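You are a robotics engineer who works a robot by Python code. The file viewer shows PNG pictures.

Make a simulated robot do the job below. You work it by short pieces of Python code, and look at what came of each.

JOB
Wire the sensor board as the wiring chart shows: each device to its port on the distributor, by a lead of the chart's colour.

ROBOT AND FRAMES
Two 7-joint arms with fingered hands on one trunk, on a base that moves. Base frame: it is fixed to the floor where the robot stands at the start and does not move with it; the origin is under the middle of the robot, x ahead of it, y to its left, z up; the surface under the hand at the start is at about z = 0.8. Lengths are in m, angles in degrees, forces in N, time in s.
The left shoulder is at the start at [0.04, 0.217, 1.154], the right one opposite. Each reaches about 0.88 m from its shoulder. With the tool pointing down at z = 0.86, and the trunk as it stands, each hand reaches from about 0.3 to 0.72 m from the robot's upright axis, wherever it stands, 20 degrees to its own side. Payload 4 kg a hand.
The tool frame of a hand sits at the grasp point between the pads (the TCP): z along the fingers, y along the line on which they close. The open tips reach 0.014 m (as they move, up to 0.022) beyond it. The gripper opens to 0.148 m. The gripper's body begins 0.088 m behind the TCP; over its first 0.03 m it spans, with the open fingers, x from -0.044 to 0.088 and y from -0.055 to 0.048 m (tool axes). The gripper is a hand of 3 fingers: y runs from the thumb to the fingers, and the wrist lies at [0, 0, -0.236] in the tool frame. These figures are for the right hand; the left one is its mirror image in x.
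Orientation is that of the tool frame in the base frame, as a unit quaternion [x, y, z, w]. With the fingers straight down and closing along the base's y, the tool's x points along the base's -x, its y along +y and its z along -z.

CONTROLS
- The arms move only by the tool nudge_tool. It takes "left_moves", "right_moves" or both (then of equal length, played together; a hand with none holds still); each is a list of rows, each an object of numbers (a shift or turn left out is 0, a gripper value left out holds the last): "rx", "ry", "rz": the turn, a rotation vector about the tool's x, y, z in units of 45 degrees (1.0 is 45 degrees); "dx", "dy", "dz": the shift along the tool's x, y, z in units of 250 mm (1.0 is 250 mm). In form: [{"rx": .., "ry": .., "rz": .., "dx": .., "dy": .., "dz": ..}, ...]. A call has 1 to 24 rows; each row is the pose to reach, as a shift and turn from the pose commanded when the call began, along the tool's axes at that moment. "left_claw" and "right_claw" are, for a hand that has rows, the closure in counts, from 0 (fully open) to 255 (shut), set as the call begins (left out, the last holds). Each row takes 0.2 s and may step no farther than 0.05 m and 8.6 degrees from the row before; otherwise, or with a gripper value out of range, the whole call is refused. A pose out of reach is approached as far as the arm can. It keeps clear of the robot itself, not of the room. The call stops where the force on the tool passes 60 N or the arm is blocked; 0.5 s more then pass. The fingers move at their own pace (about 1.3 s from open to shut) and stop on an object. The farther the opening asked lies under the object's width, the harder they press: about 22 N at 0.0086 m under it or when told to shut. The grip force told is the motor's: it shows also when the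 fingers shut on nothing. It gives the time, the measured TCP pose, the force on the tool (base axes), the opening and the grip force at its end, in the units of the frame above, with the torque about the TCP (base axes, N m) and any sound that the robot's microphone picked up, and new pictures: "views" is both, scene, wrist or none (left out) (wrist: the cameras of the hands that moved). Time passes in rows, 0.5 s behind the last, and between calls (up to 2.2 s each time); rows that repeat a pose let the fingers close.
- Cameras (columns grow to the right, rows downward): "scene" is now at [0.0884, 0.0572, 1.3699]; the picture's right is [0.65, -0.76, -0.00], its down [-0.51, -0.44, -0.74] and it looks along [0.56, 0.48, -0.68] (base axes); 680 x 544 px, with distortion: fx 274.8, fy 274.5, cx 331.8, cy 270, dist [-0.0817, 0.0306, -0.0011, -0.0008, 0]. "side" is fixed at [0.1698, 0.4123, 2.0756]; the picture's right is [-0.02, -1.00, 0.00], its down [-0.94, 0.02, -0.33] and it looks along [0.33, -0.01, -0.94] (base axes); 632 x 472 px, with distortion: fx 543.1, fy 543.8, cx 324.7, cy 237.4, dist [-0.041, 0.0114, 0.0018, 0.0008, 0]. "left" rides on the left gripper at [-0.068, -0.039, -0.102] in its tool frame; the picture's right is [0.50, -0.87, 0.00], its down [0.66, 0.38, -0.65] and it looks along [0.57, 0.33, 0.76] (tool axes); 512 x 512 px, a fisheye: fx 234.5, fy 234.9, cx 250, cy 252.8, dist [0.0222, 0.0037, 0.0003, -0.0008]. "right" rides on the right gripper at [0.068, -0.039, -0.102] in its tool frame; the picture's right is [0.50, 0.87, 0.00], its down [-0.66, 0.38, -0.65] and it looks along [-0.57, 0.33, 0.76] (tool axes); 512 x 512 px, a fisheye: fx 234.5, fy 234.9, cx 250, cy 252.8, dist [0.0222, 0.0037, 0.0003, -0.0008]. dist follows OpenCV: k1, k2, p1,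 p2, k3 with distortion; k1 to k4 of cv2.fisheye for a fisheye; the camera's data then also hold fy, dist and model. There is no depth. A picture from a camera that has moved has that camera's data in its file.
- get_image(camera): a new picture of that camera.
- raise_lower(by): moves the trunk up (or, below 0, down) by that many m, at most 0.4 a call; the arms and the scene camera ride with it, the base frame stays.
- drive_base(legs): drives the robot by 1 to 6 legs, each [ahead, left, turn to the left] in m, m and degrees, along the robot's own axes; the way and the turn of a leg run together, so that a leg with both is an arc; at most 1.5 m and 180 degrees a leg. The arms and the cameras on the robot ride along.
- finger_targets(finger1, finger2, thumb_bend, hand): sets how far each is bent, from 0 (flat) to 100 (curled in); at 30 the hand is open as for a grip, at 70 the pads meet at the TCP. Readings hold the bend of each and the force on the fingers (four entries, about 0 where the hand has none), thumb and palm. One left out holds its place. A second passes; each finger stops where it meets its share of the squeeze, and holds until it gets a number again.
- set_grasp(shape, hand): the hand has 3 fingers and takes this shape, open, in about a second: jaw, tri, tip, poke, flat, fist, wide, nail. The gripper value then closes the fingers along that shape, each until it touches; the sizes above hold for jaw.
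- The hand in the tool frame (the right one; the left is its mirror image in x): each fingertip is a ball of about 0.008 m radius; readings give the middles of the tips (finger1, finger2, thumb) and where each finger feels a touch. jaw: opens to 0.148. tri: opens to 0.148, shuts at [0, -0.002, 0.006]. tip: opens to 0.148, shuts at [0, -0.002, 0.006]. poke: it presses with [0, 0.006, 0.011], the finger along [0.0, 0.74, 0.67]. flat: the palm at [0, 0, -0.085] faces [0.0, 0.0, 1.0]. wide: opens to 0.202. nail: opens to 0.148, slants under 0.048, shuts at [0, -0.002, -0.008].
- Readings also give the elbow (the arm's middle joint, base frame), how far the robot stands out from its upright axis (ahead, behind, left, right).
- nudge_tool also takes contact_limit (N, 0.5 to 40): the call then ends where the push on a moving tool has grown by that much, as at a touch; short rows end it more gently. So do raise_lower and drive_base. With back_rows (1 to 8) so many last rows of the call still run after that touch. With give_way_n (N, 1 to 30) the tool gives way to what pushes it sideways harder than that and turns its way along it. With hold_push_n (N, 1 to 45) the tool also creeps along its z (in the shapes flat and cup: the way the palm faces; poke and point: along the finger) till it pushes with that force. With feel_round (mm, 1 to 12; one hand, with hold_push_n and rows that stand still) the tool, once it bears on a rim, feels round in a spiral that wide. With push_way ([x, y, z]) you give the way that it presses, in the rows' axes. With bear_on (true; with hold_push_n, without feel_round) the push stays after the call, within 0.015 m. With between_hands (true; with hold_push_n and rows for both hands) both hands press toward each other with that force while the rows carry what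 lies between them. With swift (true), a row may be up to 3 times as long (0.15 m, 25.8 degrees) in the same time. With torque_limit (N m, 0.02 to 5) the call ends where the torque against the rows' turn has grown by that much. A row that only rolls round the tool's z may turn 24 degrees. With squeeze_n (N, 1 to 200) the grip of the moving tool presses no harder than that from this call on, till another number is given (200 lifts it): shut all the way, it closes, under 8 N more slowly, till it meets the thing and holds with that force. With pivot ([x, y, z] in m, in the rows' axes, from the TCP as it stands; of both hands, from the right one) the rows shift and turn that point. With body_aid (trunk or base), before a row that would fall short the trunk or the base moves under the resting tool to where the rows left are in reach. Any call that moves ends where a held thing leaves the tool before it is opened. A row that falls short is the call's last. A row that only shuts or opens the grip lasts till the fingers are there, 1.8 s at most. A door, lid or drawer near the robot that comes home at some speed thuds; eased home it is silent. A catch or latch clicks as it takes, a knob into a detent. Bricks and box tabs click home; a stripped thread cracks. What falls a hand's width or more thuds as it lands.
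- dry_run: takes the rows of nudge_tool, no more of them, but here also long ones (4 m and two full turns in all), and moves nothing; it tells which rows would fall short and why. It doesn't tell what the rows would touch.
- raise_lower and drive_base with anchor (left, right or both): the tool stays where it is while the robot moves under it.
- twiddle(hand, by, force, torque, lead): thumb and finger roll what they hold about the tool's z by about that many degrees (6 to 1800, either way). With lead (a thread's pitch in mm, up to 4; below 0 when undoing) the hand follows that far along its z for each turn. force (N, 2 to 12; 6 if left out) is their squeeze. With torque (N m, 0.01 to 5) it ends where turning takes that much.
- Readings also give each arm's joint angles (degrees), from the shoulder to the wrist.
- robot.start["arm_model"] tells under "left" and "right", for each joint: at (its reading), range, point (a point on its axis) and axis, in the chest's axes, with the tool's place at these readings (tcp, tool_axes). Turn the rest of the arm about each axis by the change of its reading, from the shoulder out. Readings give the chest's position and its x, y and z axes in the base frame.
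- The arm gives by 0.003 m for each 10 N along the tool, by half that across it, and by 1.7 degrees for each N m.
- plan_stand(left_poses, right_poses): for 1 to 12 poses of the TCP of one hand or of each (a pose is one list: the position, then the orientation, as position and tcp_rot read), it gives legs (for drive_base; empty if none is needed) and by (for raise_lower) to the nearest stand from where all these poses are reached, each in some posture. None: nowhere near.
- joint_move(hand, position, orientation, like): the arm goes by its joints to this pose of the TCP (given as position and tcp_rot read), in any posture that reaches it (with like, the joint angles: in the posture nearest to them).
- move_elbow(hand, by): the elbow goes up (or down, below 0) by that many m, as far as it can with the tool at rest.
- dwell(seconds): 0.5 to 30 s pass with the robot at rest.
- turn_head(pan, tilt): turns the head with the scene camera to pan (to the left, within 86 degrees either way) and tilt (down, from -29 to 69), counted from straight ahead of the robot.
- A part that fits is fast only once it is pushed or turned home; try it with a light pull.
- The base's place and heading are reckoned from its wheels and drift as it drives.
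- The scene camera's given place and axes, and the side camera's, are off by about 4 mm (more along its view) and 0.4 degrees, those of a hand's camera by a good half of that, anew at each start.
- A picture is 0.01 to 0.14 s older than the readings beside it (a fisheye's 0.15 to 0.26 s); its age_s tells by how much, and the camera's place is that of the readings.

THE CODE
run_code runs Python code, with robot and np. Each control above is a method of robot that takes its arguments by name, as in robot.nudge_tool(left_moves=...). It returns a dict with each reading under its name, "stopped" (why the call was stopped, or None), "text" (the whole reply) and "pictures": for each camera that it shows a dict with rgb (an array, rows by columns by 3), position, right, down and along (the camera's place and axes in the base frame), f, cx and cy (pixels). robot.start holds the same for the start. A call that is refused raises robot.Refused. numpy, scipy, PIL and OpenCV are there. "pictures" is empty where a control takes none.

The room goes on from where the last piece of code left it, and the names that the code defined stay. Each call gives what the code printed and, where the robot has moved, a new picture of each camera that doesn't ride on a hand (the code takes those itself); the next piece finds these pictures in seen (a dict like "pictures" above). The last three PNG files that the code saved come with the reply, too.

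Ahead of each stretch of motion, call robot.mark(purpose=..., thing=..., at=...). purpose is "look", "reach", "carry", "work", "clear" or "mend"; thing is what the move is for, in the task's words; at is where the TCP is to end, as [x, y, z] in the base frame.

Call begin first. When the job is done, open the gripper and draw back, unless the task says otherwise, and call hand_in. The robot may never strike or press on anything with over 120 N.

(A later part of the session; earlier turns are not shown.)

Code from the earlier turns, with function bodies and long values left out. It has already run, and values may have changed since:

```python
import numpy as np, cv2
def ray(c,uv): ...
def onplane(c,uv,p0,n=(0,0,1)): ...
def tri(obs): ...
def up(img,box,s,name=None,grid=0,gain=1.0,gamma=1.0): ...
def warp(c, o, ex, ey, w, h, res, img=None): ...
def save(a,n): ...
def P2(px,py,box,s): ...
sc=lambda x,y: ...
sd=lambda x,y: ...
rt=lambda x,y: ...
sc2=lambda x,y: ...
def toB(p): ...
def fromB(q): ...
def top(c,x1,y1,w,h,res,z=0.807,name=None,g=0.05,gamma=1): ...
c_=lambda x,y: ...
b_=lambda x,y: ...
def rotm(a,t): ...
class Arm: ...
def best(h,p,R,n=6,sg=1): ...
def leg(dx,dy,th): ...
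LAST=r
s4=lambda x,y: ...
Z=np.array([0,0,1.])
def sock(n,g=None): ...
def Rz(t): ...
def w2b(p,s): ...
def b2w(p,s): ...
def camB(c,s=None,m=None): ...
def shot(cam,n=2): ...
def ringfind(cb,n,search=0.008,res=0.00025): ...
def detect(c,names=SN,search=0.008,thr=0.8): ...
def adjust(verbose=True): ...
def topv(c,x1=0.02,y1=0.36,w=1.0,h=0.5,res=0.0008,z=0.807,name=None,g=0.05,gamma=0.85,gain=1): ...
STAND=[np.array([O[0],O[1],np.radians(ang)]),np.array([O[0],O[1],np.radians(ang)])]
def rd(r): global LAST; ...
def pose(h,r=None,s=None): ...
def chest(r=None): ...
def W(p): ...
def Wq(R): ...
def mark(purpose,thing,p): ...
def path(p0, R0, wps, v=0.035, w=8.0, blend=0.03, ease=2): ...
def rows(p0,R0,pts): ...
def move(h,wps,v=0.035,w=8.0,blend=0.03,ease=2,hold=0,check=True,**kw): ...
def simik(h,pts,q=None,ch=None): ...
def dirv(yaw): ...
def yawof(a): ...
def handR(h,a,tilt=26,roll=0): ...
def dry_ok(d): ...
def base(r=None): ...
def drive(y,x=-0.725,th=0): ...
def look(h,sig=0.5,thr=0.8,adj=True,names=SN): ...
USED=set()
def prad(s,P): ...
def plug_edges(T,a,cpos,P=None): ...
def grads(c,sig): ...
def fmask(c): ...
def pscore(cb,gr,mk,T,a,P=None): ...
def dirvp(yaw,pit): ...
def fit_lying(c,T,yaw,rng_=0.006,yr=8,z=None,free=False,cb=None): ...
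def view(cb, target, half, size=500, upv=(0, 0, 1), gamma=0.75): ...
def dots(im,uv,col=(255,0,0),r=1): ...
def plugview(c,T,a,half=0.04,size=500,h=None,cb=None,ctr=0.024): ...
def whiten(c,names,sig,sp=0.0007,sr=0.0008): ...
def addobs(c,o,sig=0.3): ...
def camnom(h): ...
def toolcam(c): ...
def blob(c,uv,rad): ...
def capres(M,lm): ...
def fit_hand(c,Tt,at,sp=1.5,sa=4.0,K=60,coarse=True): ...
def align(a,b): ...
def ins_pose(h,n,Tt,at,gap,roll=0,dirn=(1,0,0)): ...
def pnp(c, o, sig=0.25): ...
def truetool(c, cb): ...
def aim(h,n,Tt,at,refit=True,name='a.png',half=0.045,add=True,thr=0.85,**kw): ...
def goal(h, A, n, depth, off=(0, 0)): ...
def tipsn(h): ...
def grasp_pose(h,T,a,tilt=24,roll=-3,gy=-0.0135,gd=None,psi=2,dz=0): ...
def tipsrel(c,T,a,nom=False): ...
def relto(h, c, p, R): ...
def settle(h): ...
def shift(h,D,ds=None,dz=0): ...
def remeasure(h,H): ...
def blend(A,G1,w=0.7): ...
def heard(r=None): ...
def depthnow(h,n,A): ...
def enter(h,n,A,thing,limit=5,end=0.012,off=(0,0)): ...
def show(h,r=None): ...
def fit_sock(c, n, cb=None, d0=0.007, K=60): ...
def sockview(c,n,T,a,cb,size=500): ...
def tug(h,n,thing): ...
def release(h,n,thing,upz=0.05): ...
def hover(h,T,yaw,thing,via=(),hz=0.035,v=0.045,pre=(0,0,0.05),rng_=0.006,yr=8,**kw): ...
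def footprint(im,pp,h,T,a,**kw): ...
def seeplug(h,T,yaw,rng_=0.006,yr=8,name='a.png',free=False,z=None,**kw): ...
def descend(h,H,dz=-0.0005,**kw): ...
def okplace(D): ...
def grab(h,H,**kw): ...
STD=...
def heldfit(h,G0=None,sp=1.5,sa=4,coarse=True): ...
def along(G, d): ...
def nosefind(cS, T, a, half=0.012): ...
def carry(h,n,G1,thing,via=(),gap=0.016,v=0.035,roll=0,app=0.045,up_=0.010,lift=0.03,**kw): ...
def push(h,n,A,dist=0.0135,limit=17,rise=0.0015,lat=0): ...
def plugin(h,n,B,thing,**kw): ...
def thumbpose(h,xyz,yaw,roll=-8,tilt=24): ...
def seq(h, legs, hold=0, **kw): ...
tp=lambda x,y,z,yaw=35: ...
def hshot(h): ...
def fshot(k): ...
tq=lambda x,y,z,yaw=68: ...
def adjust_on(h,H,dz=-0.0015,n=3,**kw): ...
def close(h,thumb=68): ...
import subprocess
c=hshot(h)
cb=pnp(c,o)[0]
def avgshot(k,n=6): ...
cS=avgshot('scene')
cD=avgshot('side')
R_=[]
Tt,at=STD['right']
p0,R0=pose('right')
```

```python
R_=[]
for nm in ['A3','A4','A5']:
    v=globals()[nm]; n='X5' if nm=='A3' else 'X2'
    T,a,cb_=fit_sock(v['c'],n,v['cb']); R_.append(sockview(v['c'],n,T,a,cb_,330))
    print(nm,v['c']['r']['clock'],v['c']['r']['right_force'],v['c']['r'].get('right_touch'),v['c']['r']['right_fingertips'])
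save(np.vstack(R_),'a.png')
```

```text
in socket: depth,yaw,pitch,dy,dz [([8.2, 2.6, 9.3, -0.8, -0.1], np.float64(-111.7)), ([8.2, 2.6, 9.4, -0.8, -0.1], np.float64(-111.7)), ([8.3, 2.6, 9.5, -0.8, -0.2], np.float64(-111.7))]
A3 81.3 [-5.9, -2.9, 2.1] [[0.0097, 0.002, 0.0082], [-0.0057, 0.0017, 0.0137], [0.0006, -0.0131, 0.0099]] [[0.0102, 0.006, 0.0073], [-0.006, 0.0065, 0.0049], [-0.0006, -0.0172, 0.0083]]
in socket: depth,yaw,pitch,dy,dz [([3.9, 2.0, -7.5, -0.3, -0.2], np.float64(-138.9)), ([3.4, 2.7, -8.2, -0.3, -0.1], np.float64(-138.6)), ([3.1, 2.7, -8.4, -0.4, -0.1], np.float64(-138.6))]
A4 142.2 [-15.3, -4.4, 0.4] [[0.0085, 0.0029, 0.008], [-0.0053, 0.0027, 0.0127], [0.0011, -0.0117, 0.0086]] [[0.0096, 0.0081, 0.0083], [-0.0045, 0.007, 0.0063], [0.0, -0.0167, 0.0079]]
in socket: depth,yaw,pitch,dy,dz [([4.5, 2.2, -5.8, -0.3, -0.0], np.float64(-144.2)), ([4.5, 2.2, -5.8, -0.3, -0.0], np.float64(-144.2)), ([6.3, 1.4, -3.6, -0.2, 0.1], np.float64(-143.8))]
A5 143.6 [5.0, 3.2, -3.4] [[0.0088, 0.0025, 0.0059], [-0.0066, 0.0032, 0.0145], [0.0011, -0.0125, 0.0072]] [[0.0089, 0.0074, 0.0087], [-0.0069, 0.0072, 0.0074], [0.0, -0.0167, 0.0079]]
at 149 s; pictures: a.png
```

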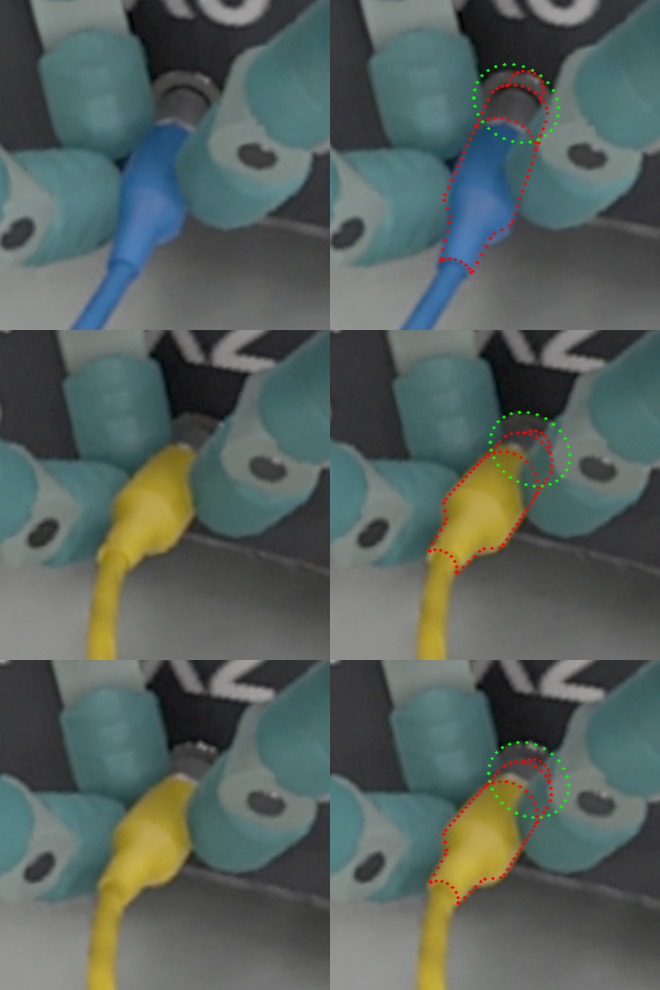

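```python
h='right'; R=handR(h,[1,0,0],24,0); pg=np.array([-0.0348,0.2022,0.8700]); mark('mend','yellow lead in X2',pg)
p0,R0=pose(h)
pts=[(np.array(a),R) for a in [(-0.062,0.210,0.915),(-0.050,0.209,0.899),(-0.040,0.208,0.884),(-0.036,0.207,0.874),(-0.035,0.205,0.8705)]]+[(pg,R)]*2
rd(robot.nudge_tool(right_moves=rows(p0,R0,pts))); show(h)
c=hshot(h); o={k:f for k,f in detect(c,search=0.005,thr=0.85).items() if k not in USED}; cb=pnp(c,o)[0]; print(list(o),'true',truetool(c,cb)[0])
T,a,cb=fit_sock(c,'X2',cb); save(sockview(c,'X2',T,a,cb,450),'a.png'); print(tipsrel(c,T,a))
```

```text
t 150.5 stop: - p [-0.0351  0.2023  0.871 ] F [ 0.1 -0.2  0.6] q [83, -3, -89, 51, -141, 86, 122] | grip 0.1 [69.0, 70.0, 55.0] [0.0, 0.0, 0.0, 0.0, 0.0, 0.1] []
['X1', 'X4'] true [-0.0353  0.2041  0.87  ]
in socket: depth,yaw,pitch,dy,dz [([5.3, 8.1, 2.1, -0.8, 0.1], np.float64(-170.3)), ([5.5, 8.1, 2.8, -0.8, 0.2], np.float64(-169.9)), ([9.8, 7.6, 11.0, -0.3, 0.4], np.float64(-163.3))]
[[42.4, 14.4, 2.6], [29.5, 11.7, 7.2], [41.7, -27.1, 4.9]]
at 151 s; pictures: scene, side, a.png
```

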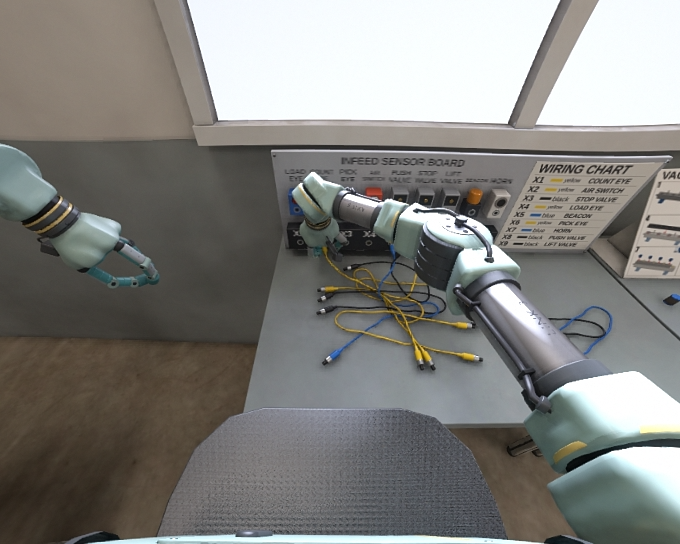

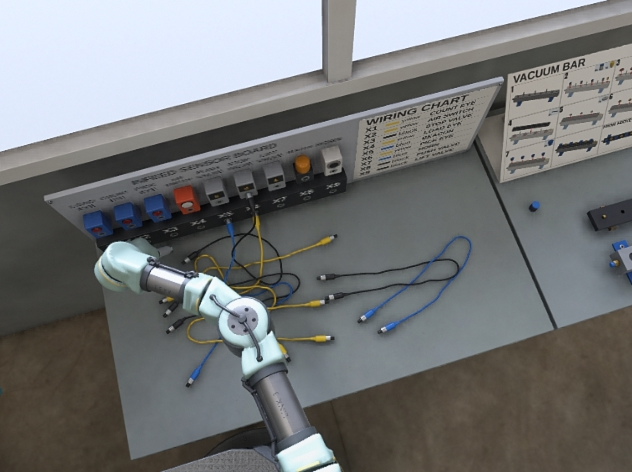

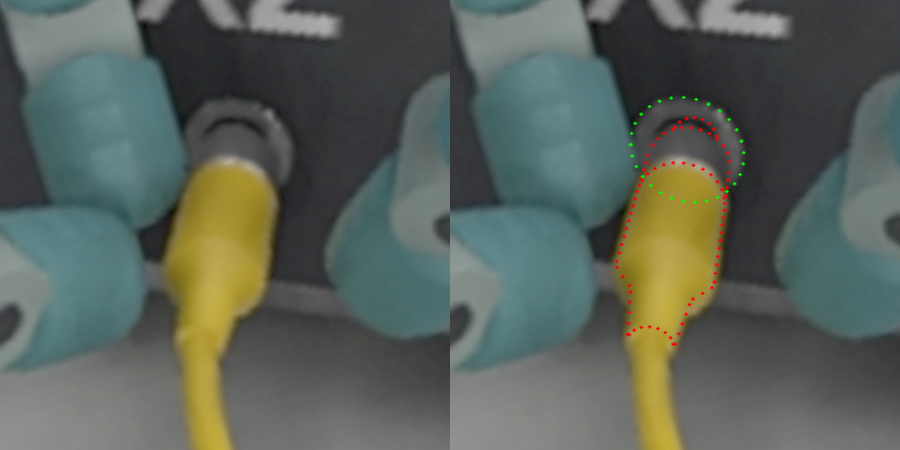

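```python
p0,R0=pose(h); pg=p0+[0.0018,-0.001,-0.0012]
rd(robot.nudge_tool(right_moves=rows(p0,R0,[(pg,R0)])))
rd(robot.finger_targets(thumb_bend=68,hand=h)); show(h); print(LAST.get('right_touch'),LAST['right_fingertips'])
def insock(h,n,name='a.png'):
    c=hshot(h); o={k:f for k,f in detect(c,search=0.005,thr=0.85).items() if k not in USED and k!=n}; cb=pnp(c,o)[0]; p,R=truetool(c,cb); print(list(o),'true tcp',p,'read',pose(h)[0])
    T,a,cb=fit_sock(c,n,cb); im=sockview(c,n,T,a,cb,420); print('in hand',np.round(R.T@(T-p)*1000,1),np.round(R.T@a,3))
    cS=fshot('scene'); cD=fshot('side'); ims=[]
    for cc in (cS,cD):
        cbb=camB(cc); i2,pp=view(cbb,sock(n)+[-0.02,0,0],0.04,420,gamma=0.55,upv=(1,0,0)); X,_,w=plug_edges(T,a,cbb['position']); dots(i2,pp(X[w>0])); ims.append(i2)
    save(np.vstack([im,np.hstack(ims)]),name); return dict(c=c,cb=cb,T=T,a=a,p=p,R=R)
S=insock(h,'X2')
```

```text
t 152.7 stop: - p [-0.0332  0.1994  0.8684] F [-2.2  0.6  0.6] q [83, -3, -89, 50, -141, 85, 122] | grip 19.6 [68.0, 68.0, 68.0] [8.8, 12.4, 0.0, 0.1, 18.7, 0.0] []
[[0.0068, 0.003, 0.0085], [-0.0071, 0.0033, 0.0108], [0.0012, -0.0123, 0.0095]] [[0.0067, 0.0069, 0.0068], [-0.0069, 0.0072, 0.0082], [0.0, -0.0166, 0.0084]]
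['X1', 'X3', 'X4', 'D3'] true tcp [-0.0336  0.2     0.8681] read [-0.0332  0.1994  0.8684]
in socket: depth,yaw,pitch,dy,dz [([6.6, 1.2, 8.4, -0.4, -0.2], np.float64(-139.1)), ([6.7, 1.1, 8.4, -0.4, -0.2], np.float64(-139.1)), ([5.3, 2.1, 5.2, -0.7, -0.2], np.float64(-138.4))]
in hand [-34.2  -2.7  21.9] [-0.964  0.017  0.267]
at 153 s; pictures: scene, side, a.png
```

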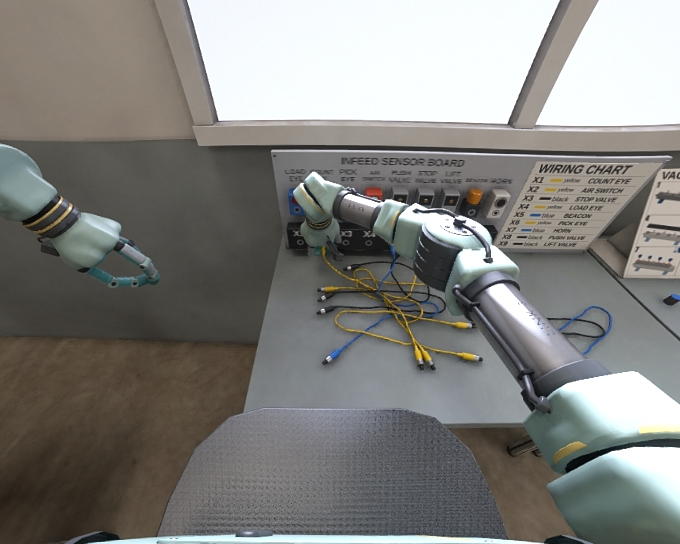

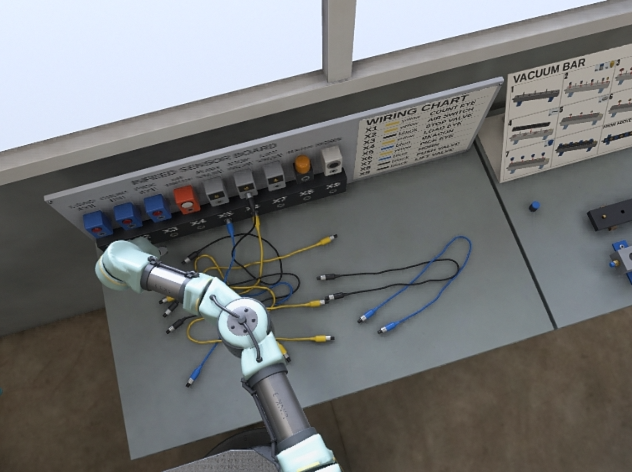

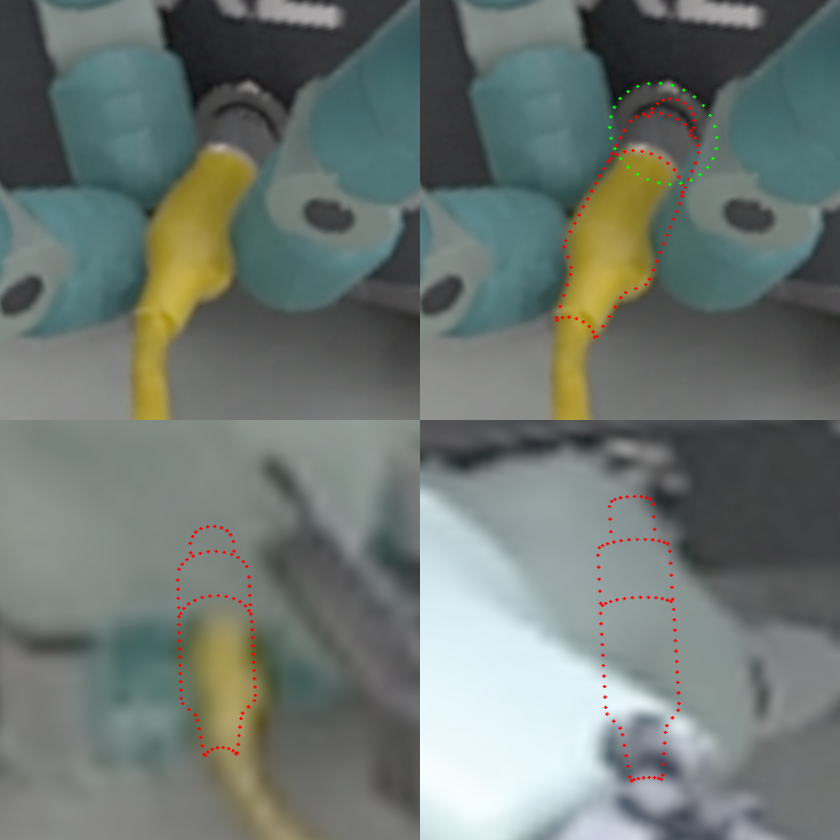

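```python
p0,R0=pose(h); mark('mend','yellow lead in X2',p0+[0.006,0,0.002])
pts=[(p0+np.array([d,0.0005,min(1,d/0.002)*0.0017]),R0) for d in np.arange(0.0012,0.0133,0.0015)]
rd(robot.nudge_tool(right_moves=rows(p0,R0,pts),contact_limit=17)); show(h); print(LAST.get('right_touch'))
S=insock(h,'X2')
```

```text
t 154.9 stop: - p [-0.0249  0.2012  0.8716] F [-15.6  -3.2   1.7] q [83, -5, -88, 42, -139, 84, 118] | grip 21.8 [67.0, 69.0, 68.0] [10.3, 12.1, 0.0, 0.0, 20.9, 0.0] ['heard: snap']
[[0.0099, 0.0031, 0.0075], [-0.0047, 0.0036, 0.011], [0.0011, -0.0122, 0.0099]]
['X3', 'X4'] true tcp [-0.0253  0.2013  0.8706] read [-0.0249  0.2012  0.8716]
in socket: depth,yaw,pitch,dy,dz [([11.3, 0.2, 2.3, -0.8, -0.4], np.float64(-134.9)), ([11.5, 0.4, 2.7, -0.6, -0.4], np.float64(-134.9)), ([11.6, 0.4, 2.7, -0.6, -0.4], np.float64(-134.9))]
in hand [-29.9  -4.2  23.1] [-0.934  0.006  0.358]
at 156 s; pictures: scene, side, a.png
```

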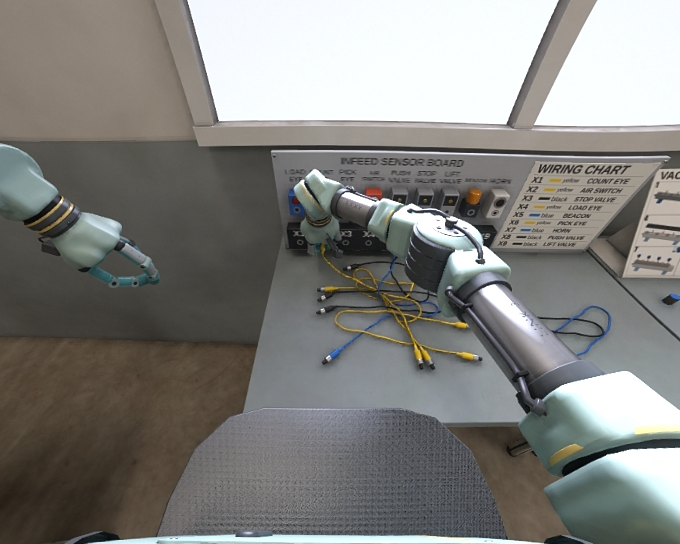

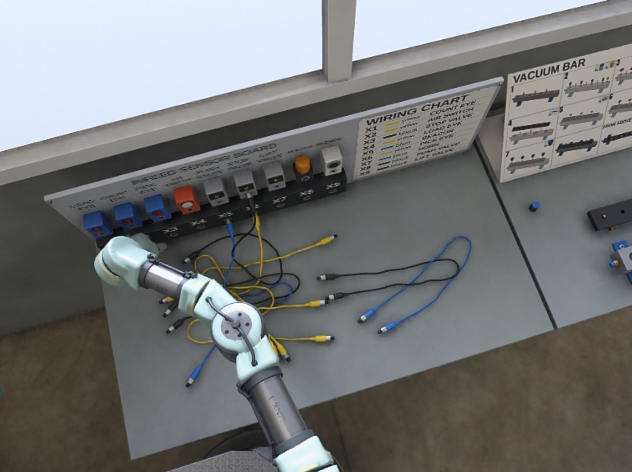

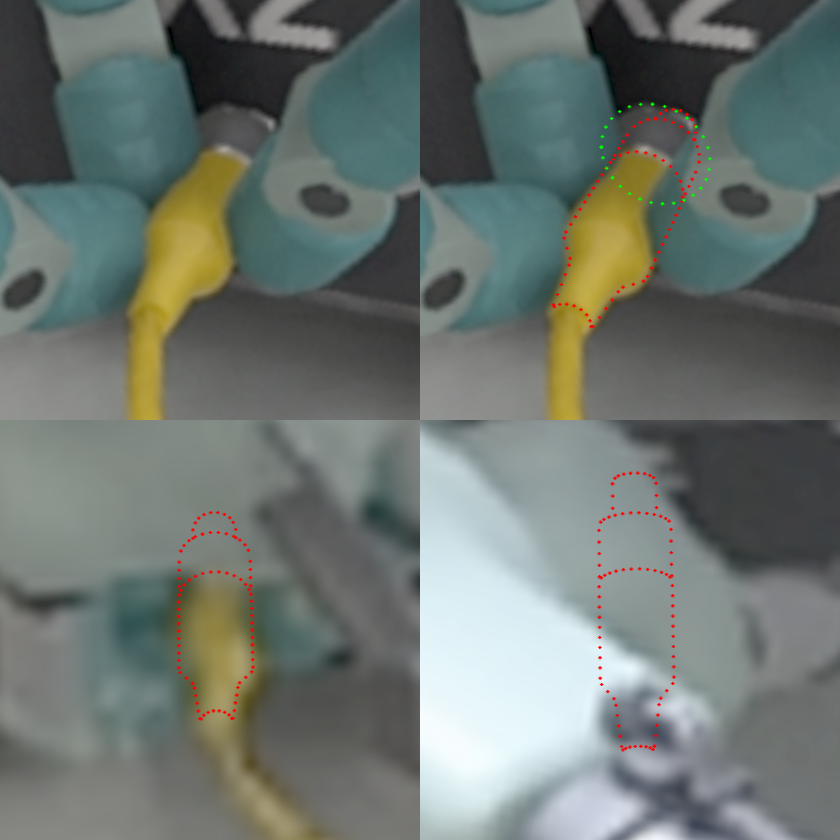

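```python
def unload_open(h,n,thing,at):
    p0,R0=pose(h); F=np.array(LAST[h+'_force'])@Rz(STAND[-1][2]); mark('clear',thing,at)
    back=0.00035*max(-F[0],0)
    if back>0.002: rd(robot.nudge_tool(**{h+'_moves':rows(p0,R0,[(p0+[-back,0,0]+R0[:,1]*0.001,R0)])})); show(h)
    rd(robot.finger_targets(finger1=70,finger2=70,thumb_bend=55,hand=h)); show(h); USED.add(n)
def outpts(h,upz=0.05):
    p0,R0=pose(h); y=R0[:,1]
    return [(p0+y*0.005+[-0.001,0,0.001],R0),(p0+y*0.007+[-0.003,0,0.008],R0),(p0+y*0.007+[-0.010,0,0.022],R0),(p0+y*0.007+[-0.025,0,0.8*upz],R0)]
def play(h,pts,hold=0,**kw):
    p0,R0=pose(h); pts=list(pts)+[pts[-1]]*hold; nc=int(np.ceil(len(pts)/24)); per=int(np.ceil(len(pts)/nc))
    for i in range(0,len(pts),per):
        rw=rows(p0,R0,pts[i:i+per]); d=robot.dry_run(**{h+'_moves':rw})
        if not dry_ok(d): print('DRY RUN:',d['text']); raise RuntimeError('would fall short')
        r=rd(robot.nudge_tool(**{h+'_moves':rw},**kw)); show(h)
        if r['stopped']: break
        p0,R0=pts[min(i+per,len(pts))-1]
    return r
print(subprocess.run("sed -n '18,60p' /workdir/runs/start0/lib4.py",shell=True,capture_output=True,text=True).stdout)
h='right'; T=np.array([-0.0555,0.136,0.807]); kw=dict(psi=33,gd=0.02,gy=-0.016)
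pg,R=grasp_pose(h,T,dirv(110),**kw); print(pg,[pg+R@t for t in tipsn(h)])
unload_open(h,'X2','yellow lead in X2',pg+[0,0,0.09])
pts=outpts(h); pts+=path(*pts[-1],[(np.array([-0.088,0.175,0.925]),handR(h,dirv(35),24)),(pg+[-0.012,0,0.075],R),(pg+[-0.003,0,0.04],R)],v=0.035,blend=0.03,ease=2)
mark('reach','black lead, free plug',pg)
play(h,pts,hold=1)
H=seeplug(h,T,110,0.006,8,**kw)
```

```text
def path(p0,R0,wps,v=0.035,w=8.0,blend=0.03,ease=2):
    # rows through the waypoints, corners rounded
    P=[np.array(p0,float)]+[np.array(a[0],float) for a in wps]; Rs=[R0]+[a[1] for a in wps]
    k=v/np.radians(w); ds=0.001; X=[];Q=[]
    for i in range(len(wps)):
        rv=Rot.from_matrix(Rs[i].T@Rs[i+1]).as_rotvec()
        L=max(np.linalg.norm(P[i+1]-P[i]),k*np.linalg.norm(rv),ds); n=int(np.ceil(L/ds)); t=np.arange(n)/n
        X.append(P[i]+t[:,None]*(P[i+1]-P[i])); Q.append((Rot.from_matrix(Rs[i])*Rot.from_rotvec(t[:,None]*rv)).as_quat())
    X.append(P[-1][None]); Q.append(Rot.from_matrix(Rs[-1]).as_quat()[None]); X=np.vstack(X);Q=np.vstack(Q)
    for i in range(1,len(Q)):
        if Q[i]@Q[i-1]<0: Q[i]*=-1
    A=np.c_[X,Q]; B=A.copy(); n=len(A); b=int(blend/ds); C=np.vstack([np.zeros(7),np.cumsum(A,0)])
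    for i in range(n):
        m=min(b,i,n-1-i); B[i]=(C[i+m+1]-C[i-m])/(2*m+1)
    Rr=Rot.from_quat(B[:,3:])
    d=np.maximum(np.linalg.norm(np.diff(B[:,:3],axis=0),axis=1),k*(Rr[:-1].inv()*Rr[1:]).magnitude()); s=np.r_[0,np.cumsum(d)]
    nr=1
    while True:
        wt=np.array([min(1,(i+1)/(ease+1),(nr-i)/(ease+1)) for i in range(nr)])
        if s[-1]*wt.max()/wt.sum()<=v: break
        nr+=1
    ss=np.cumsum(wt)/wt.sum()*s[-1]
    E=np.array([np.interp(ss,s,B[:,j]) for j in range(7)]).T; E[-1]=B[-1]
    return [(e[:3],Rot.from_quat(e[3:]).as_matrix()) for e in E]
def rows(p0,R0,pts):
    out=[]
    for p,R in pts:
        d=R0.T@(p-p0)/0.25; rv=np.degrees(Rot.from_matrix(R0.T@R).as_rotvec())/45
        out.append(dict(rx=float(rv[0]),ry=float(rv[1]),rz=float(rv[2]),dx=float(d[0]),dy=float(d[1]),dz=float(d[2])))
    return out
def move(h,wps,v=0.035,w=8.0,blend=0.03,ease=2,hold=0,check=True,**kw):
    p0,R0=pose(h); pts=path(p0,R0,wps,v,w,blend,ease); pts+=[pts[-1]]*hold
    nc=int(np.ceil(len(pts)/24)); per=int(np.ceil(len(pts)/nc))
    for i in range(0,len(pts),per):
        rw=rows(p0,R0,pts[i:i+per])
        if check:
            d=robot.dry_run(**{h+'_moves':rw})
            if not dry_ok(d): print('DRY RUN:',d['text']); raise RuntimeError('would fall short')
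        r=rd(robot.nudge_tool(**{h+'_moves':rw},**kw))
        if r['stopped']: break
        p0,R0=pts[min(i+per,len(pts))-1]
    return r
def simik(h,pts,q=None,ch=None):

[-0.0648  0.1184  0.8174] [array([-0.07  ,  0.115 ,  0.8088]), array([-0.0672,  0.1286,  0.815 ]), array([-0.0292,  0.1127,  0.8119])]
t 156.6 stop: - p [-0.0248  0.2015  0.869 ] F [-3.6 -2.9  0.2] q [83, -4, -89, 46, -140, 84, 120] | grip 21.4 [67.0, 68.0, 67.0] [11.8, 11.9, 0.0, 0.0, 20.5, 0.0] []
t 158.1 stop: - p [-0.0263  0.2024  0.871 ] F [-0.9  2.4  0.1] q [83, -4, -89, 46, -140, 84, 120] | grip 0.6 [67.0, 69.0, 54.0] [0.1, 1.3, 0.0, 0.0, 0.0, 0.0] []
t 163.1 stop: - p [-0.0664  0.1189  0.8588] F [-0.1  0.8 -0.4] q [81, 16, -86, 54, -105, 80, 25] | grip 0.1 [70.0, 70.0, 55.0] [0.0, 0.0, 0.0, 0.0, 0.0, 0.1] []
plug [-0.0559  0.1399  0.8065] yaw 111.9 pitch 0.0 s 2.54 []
at 163 s; pictures: scene, side, a.png
```

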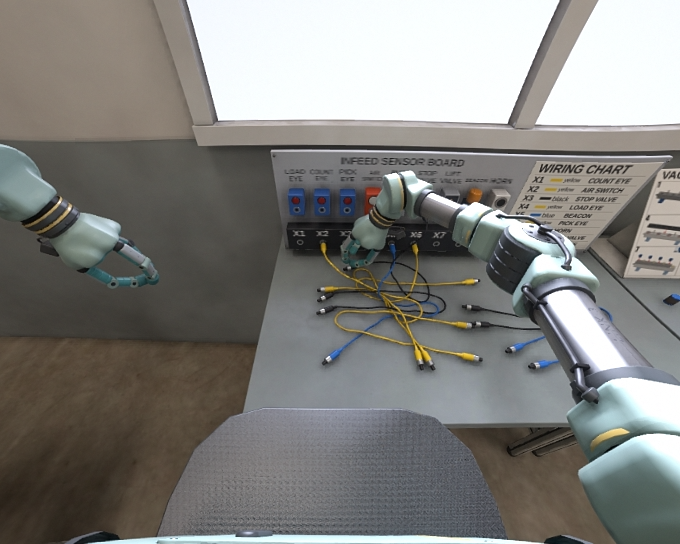

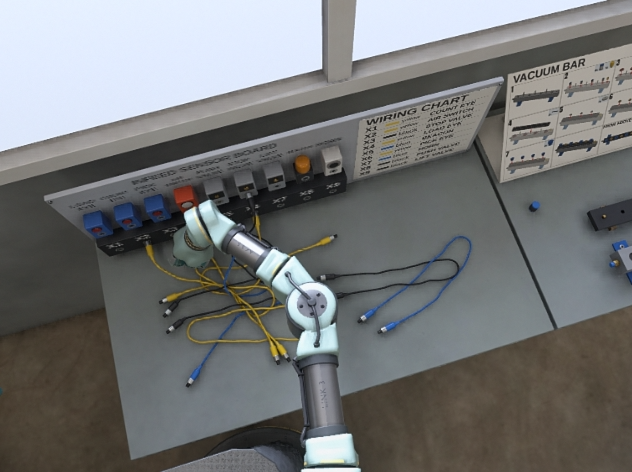

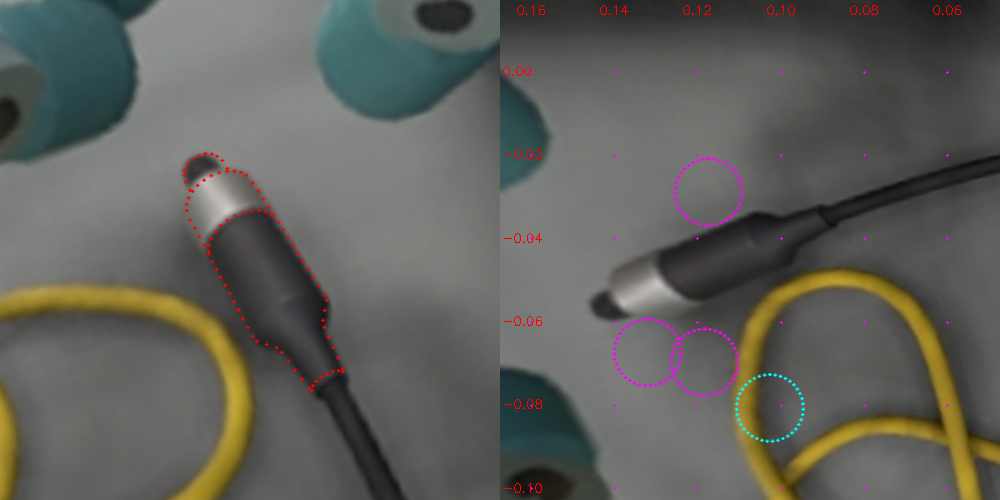

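```python
kw=dict(psi=33,gd=0.0185,gy=-0.016)
pg,R=grasp_pose(h,H['T'],H['a'],**kw); pg,R=relto(h,H['c'],pg,R); p0,R0=pose(h); print(pg,p0)
R2=handR(h,dirv(80),24)
pts=[(pg+[0,0,z],R) for z in (0.032,0.018,0.008,0.002,0.0)]
pts+=[(pg+[-0.0015,-0.006,0],R),(pg+[-0.004,-0.012,0],R),(pg+[-0.007,-0.018,0],R2),(pg+[-0.010,-0.021,0],R2)]
play(h,pts,hold=1)
H2=seeplug(h,H['T']+[-0.004,0,0],100,0.008,20,psi=10,gy=-0.0205)
```

```text
[-0.066   0.1242  0.8179] [-0.0664  0.1189  0.8588]
t 165.5 stop: - p [-0.0751  0.1033  0.8179] F [0.8 0.6 0.6] q [77, 18, -86, 54, -104, 77, 20] | grip 0.6 [70.0, 69.0, 55.0] [0.0, 0.0, 0.0, 0.0, 0.2, 0.0] []
plug [-0.0678  0.1343  0.8067] yaw 110.7 pitch 0.0 s 2.15 []
at 166 s; pictures: scene, side, a.png
```

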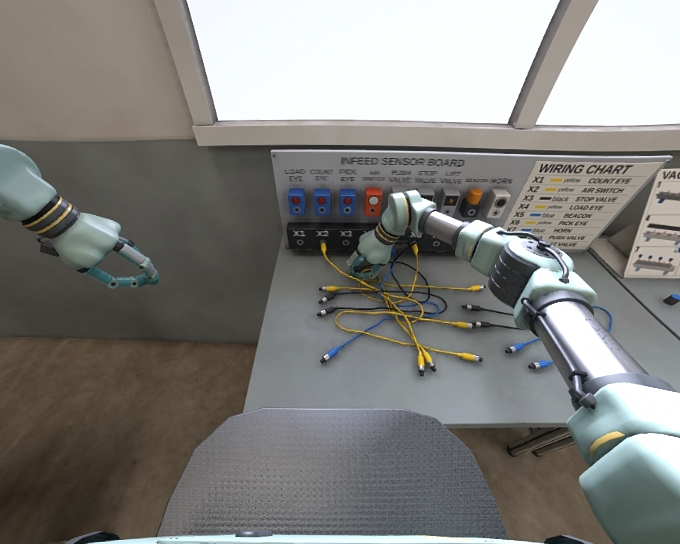

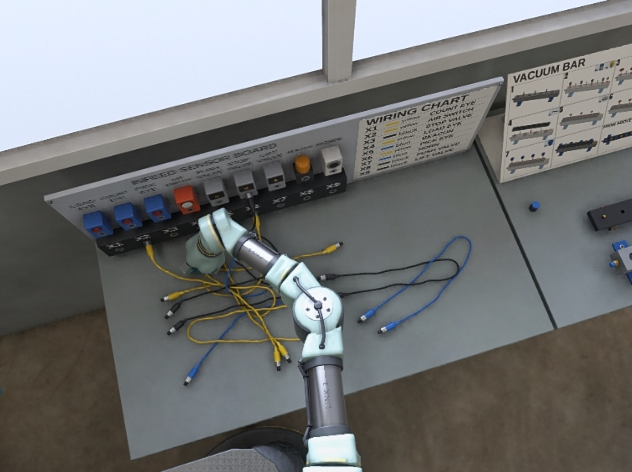

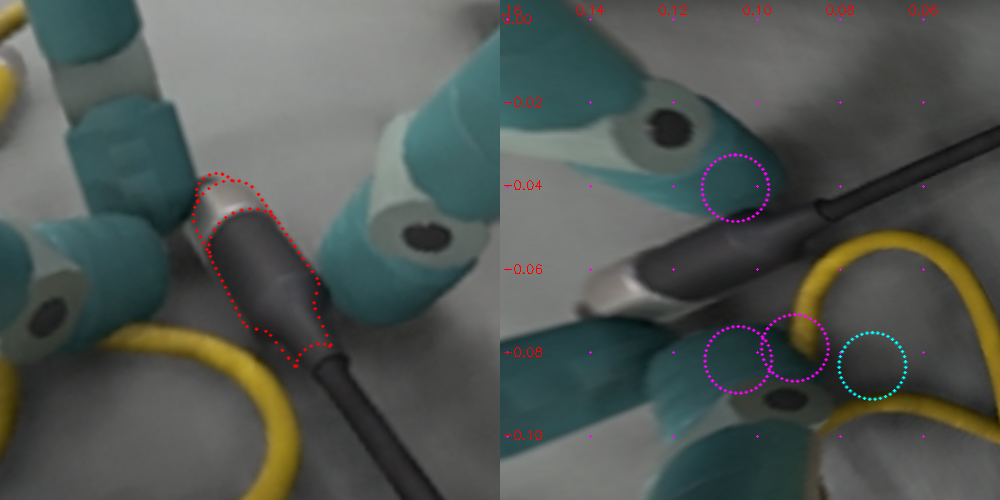

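```python
print(tipsrel(H2['c'],H2['T'],H2['a'],True))
p0,R0=pose(h); th=p0+R0@tipsn(h)[2]; print(th)
R3=handR(h,dirv(94),24); a=H2['a']; l=np.cross(Z,a)
s_now=tipsrel(H2['c'],H2['T'],H2['a'],True)[2][0]
th2=th+a*(s_now-33.5)*0.001+l*0.006
pts=[]
for f in (0.35,0.7,1):
    Rf=handR(h,dirv(80+14*f),24); pf=th+(th2-th)*f-Rf@tipsn(h)[2]; pf[2]=0.8179-0.0015*f*f; pts.append((pf,Rf))
print(pts[-1][0])
play(h,pts,hold=1)
H3=seeplug(h,H2['T']+l*0.006,110,0.006,12,psi=16,gy=-0.0205); print(tipsrel(H3['c'],H3['T'],H3['a'],True))
```

```text
[[27.1, 23.7, 2.1], [15.0, 16.9, 8.3], [41.8, -14.5, 5.1]]
[-0.0392  0.0994  0.8125]
[-0.0835  0.1001  0.8164]
t 166.9 stop: - p [-0.085   0.1002  0.816 ] F [0.1 1.  1.7] q [78, 15, -88, 46, -100, 84, -1] | grip 0.2 [71.0, 69.0, 54.0] [0.1, 0.1, 0.0, 0.1, 0.0, 0.0] []
plug [-0.0806  0.1342  0.8071] yaw 118.1 pitch 0.0 s 2.14 []
[[30.3, 24.1, 0.6], [17.5, 18.6, 6.7], [40.6, -15.5, 3.6]]
at 167 s; pictures: scene, side, a.png
```

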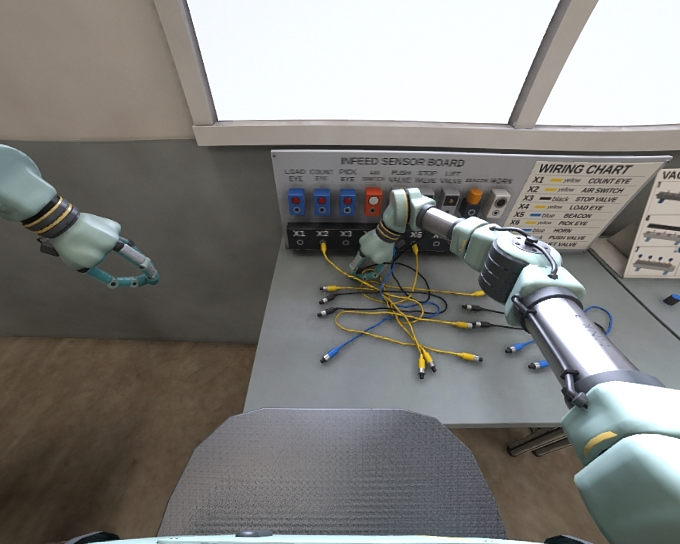

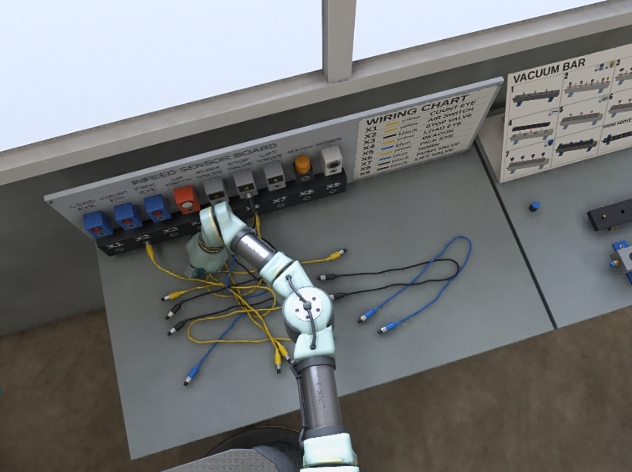

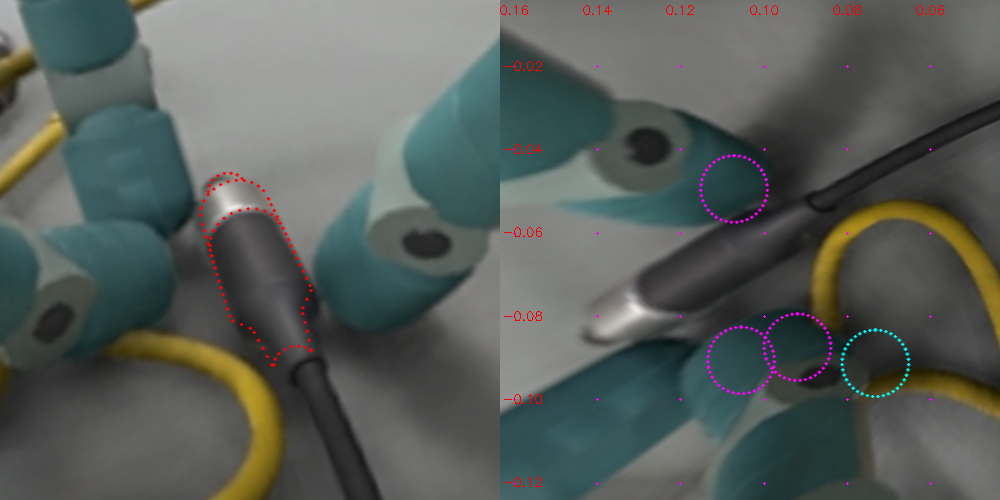

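```python
p0,R0=pose(h); th=p0+R0@tipsn(h)[2]; a=H3['a']; l=np.cross(Z,a)
pts=[]
for f,g in ((0.3,0.8),(1,1)):
    Rf=handR(h,dirv(94+8*f),24); pf=th+a*0.0055*f-l*0.002*g-Rf@tipsn(h)[2]; pf[2]=0.8160; pts.append((pf,Rf))
play(h,pts,hold=1)
H4=seeplug(h,H3['T'],117,0.004,8,psi=16,gy=-0.0205); t=tipsrel(H4['c'],H4['T'],H4['a'],True); print(t)
```

```text
t 168.4 stop: - p [-0.0833  0.0992  0.8175] F [0.3 0.7 5.1] q [79, 11, -89, 37, -98, 89, -17] | grip 2.5 [70.0, 69.0, 55.0] [4.8, 0.1, 0.0, 0.1, 0.1, 0.0] []
plug [-0.0823  0.1347  0.8074] yaw 119.5 pitch 0.0 s 2.19 []
[[32.9, 23.0, 2.2], [19.7, 19.2, 8.5], [38.5, -17.5, 5.5]]
at 168 s; pictures: scene, side, a.png
```

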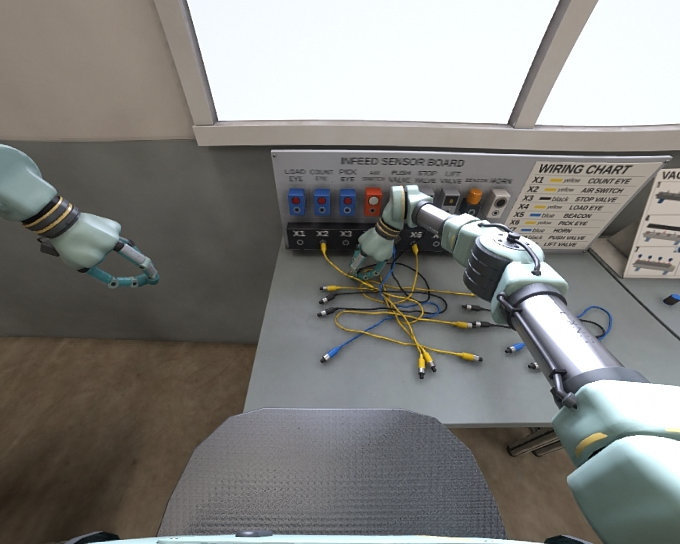

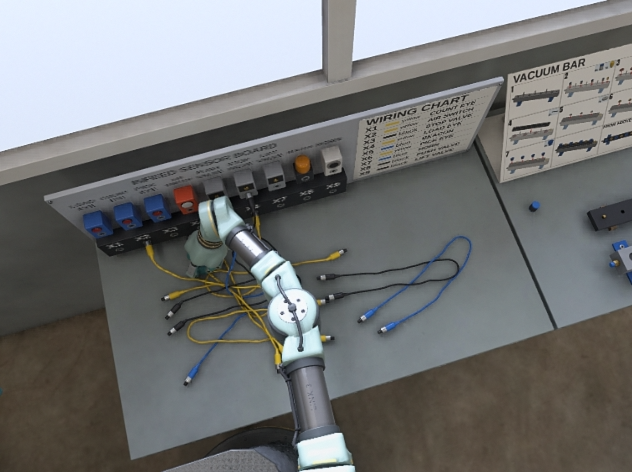

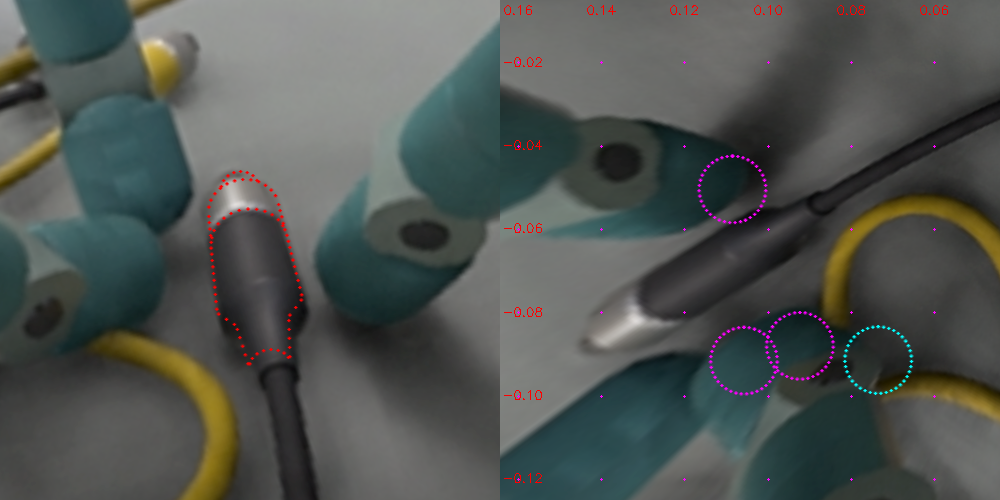

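```python
G1=close(h); save(G1['im'],'a.png')
```

```text
t 170.4 stop: - p [-0.0844  0.1004  0.8161] F [-1.4  0.   5.2] q [79, 11, -89, 37, -98, 89, -17] | grip 21.1 [69.0, 68.0, 66.0] [10.4, 12.3, 0.0, 0.0, 19.8, 0.1] []
held [-28.3  -4.6  24.4] [-0.93  -0.023  0.367] s 1.83 nose [-0.0872  0.1355  0.807 ] yaw 100.7 pitch 2.9 tips [[40.0, 11.0, 4.7], [26.3, 9.6, 7.9], [31.8, -13.6, 6.1]] [[0.0074, 0.0019, 0.0068], [-0.0077, 0.0009, 0.0128], [-0.0004, -0.0131, 0.0083]]
width 0.0109 mean touch z 0.0093 tcp z 0.8174
at 170 s; pictures: scene, side, a.png
```

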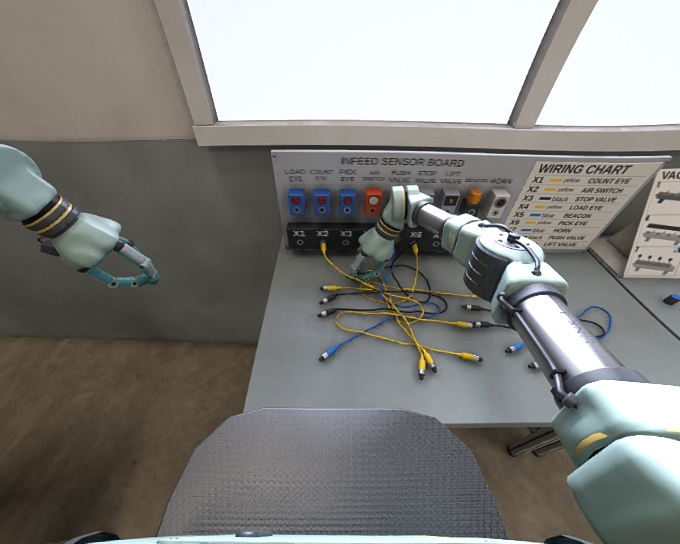

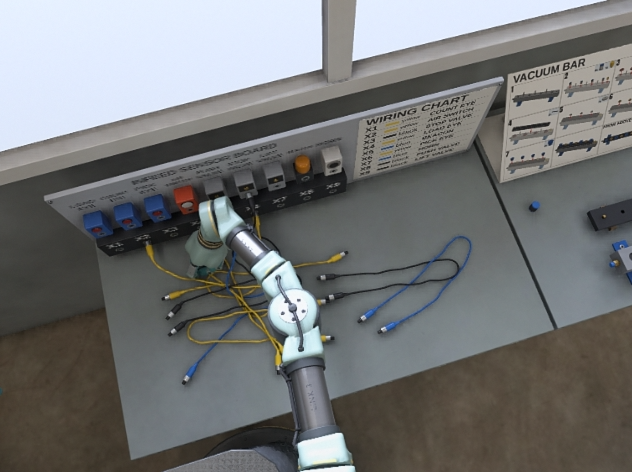

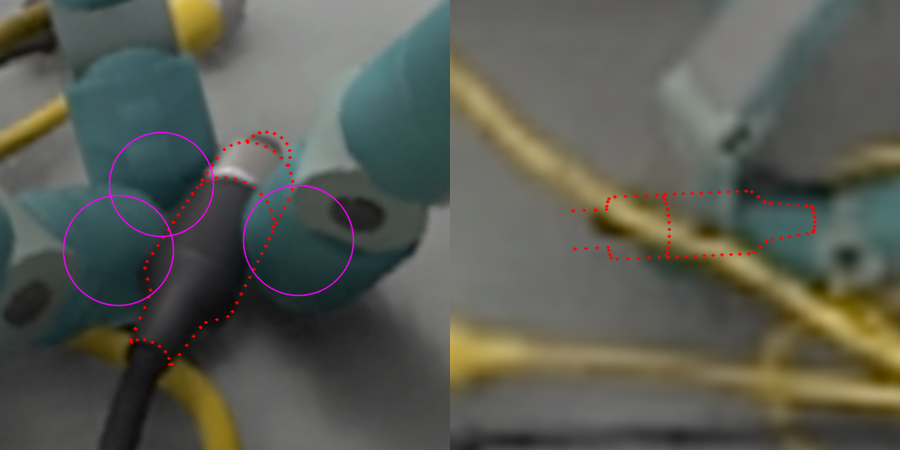

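```python
A=carry(h,'X3',G1,'black lead to X3',via=[((-0.084,0.097,0.835),95),((-0.088,0.10,0.868),55)],roll=3,lift=0,app=0.035,up_=0.008,v=0.03)
```

```text
t 174.3 stop: - p [-0.0529  0.1367  0.8733] F [ 0.2  0.6 -0.7] q [84, 8, -92, 64, -141, 91, 121] | grip 19.4 [69.0, 69.0, 66.0] [9.5, 10.6, 0.0, 0.0, 19.1, 0.0] []
touch [[0.0069, 0.0024, 0.0065], [-0.007, 0.0012, 0.0117], [0.0004, -0.013, 0.0084]]
socks ['X4'] rms 0.03 corr [ 0.4 -1.6  0.1] | plug tool [-28.2  -5.1  23. ] [-0.95  -0.029  0.311] s 2.00
  tip-socket mm [-17.2   0.3  -0.7] yaw 0.0 pitch 3.3 | true-read tcp [ 1.   0.3 -2.1]
at 174 s; pictures: scene, side, a.png
```

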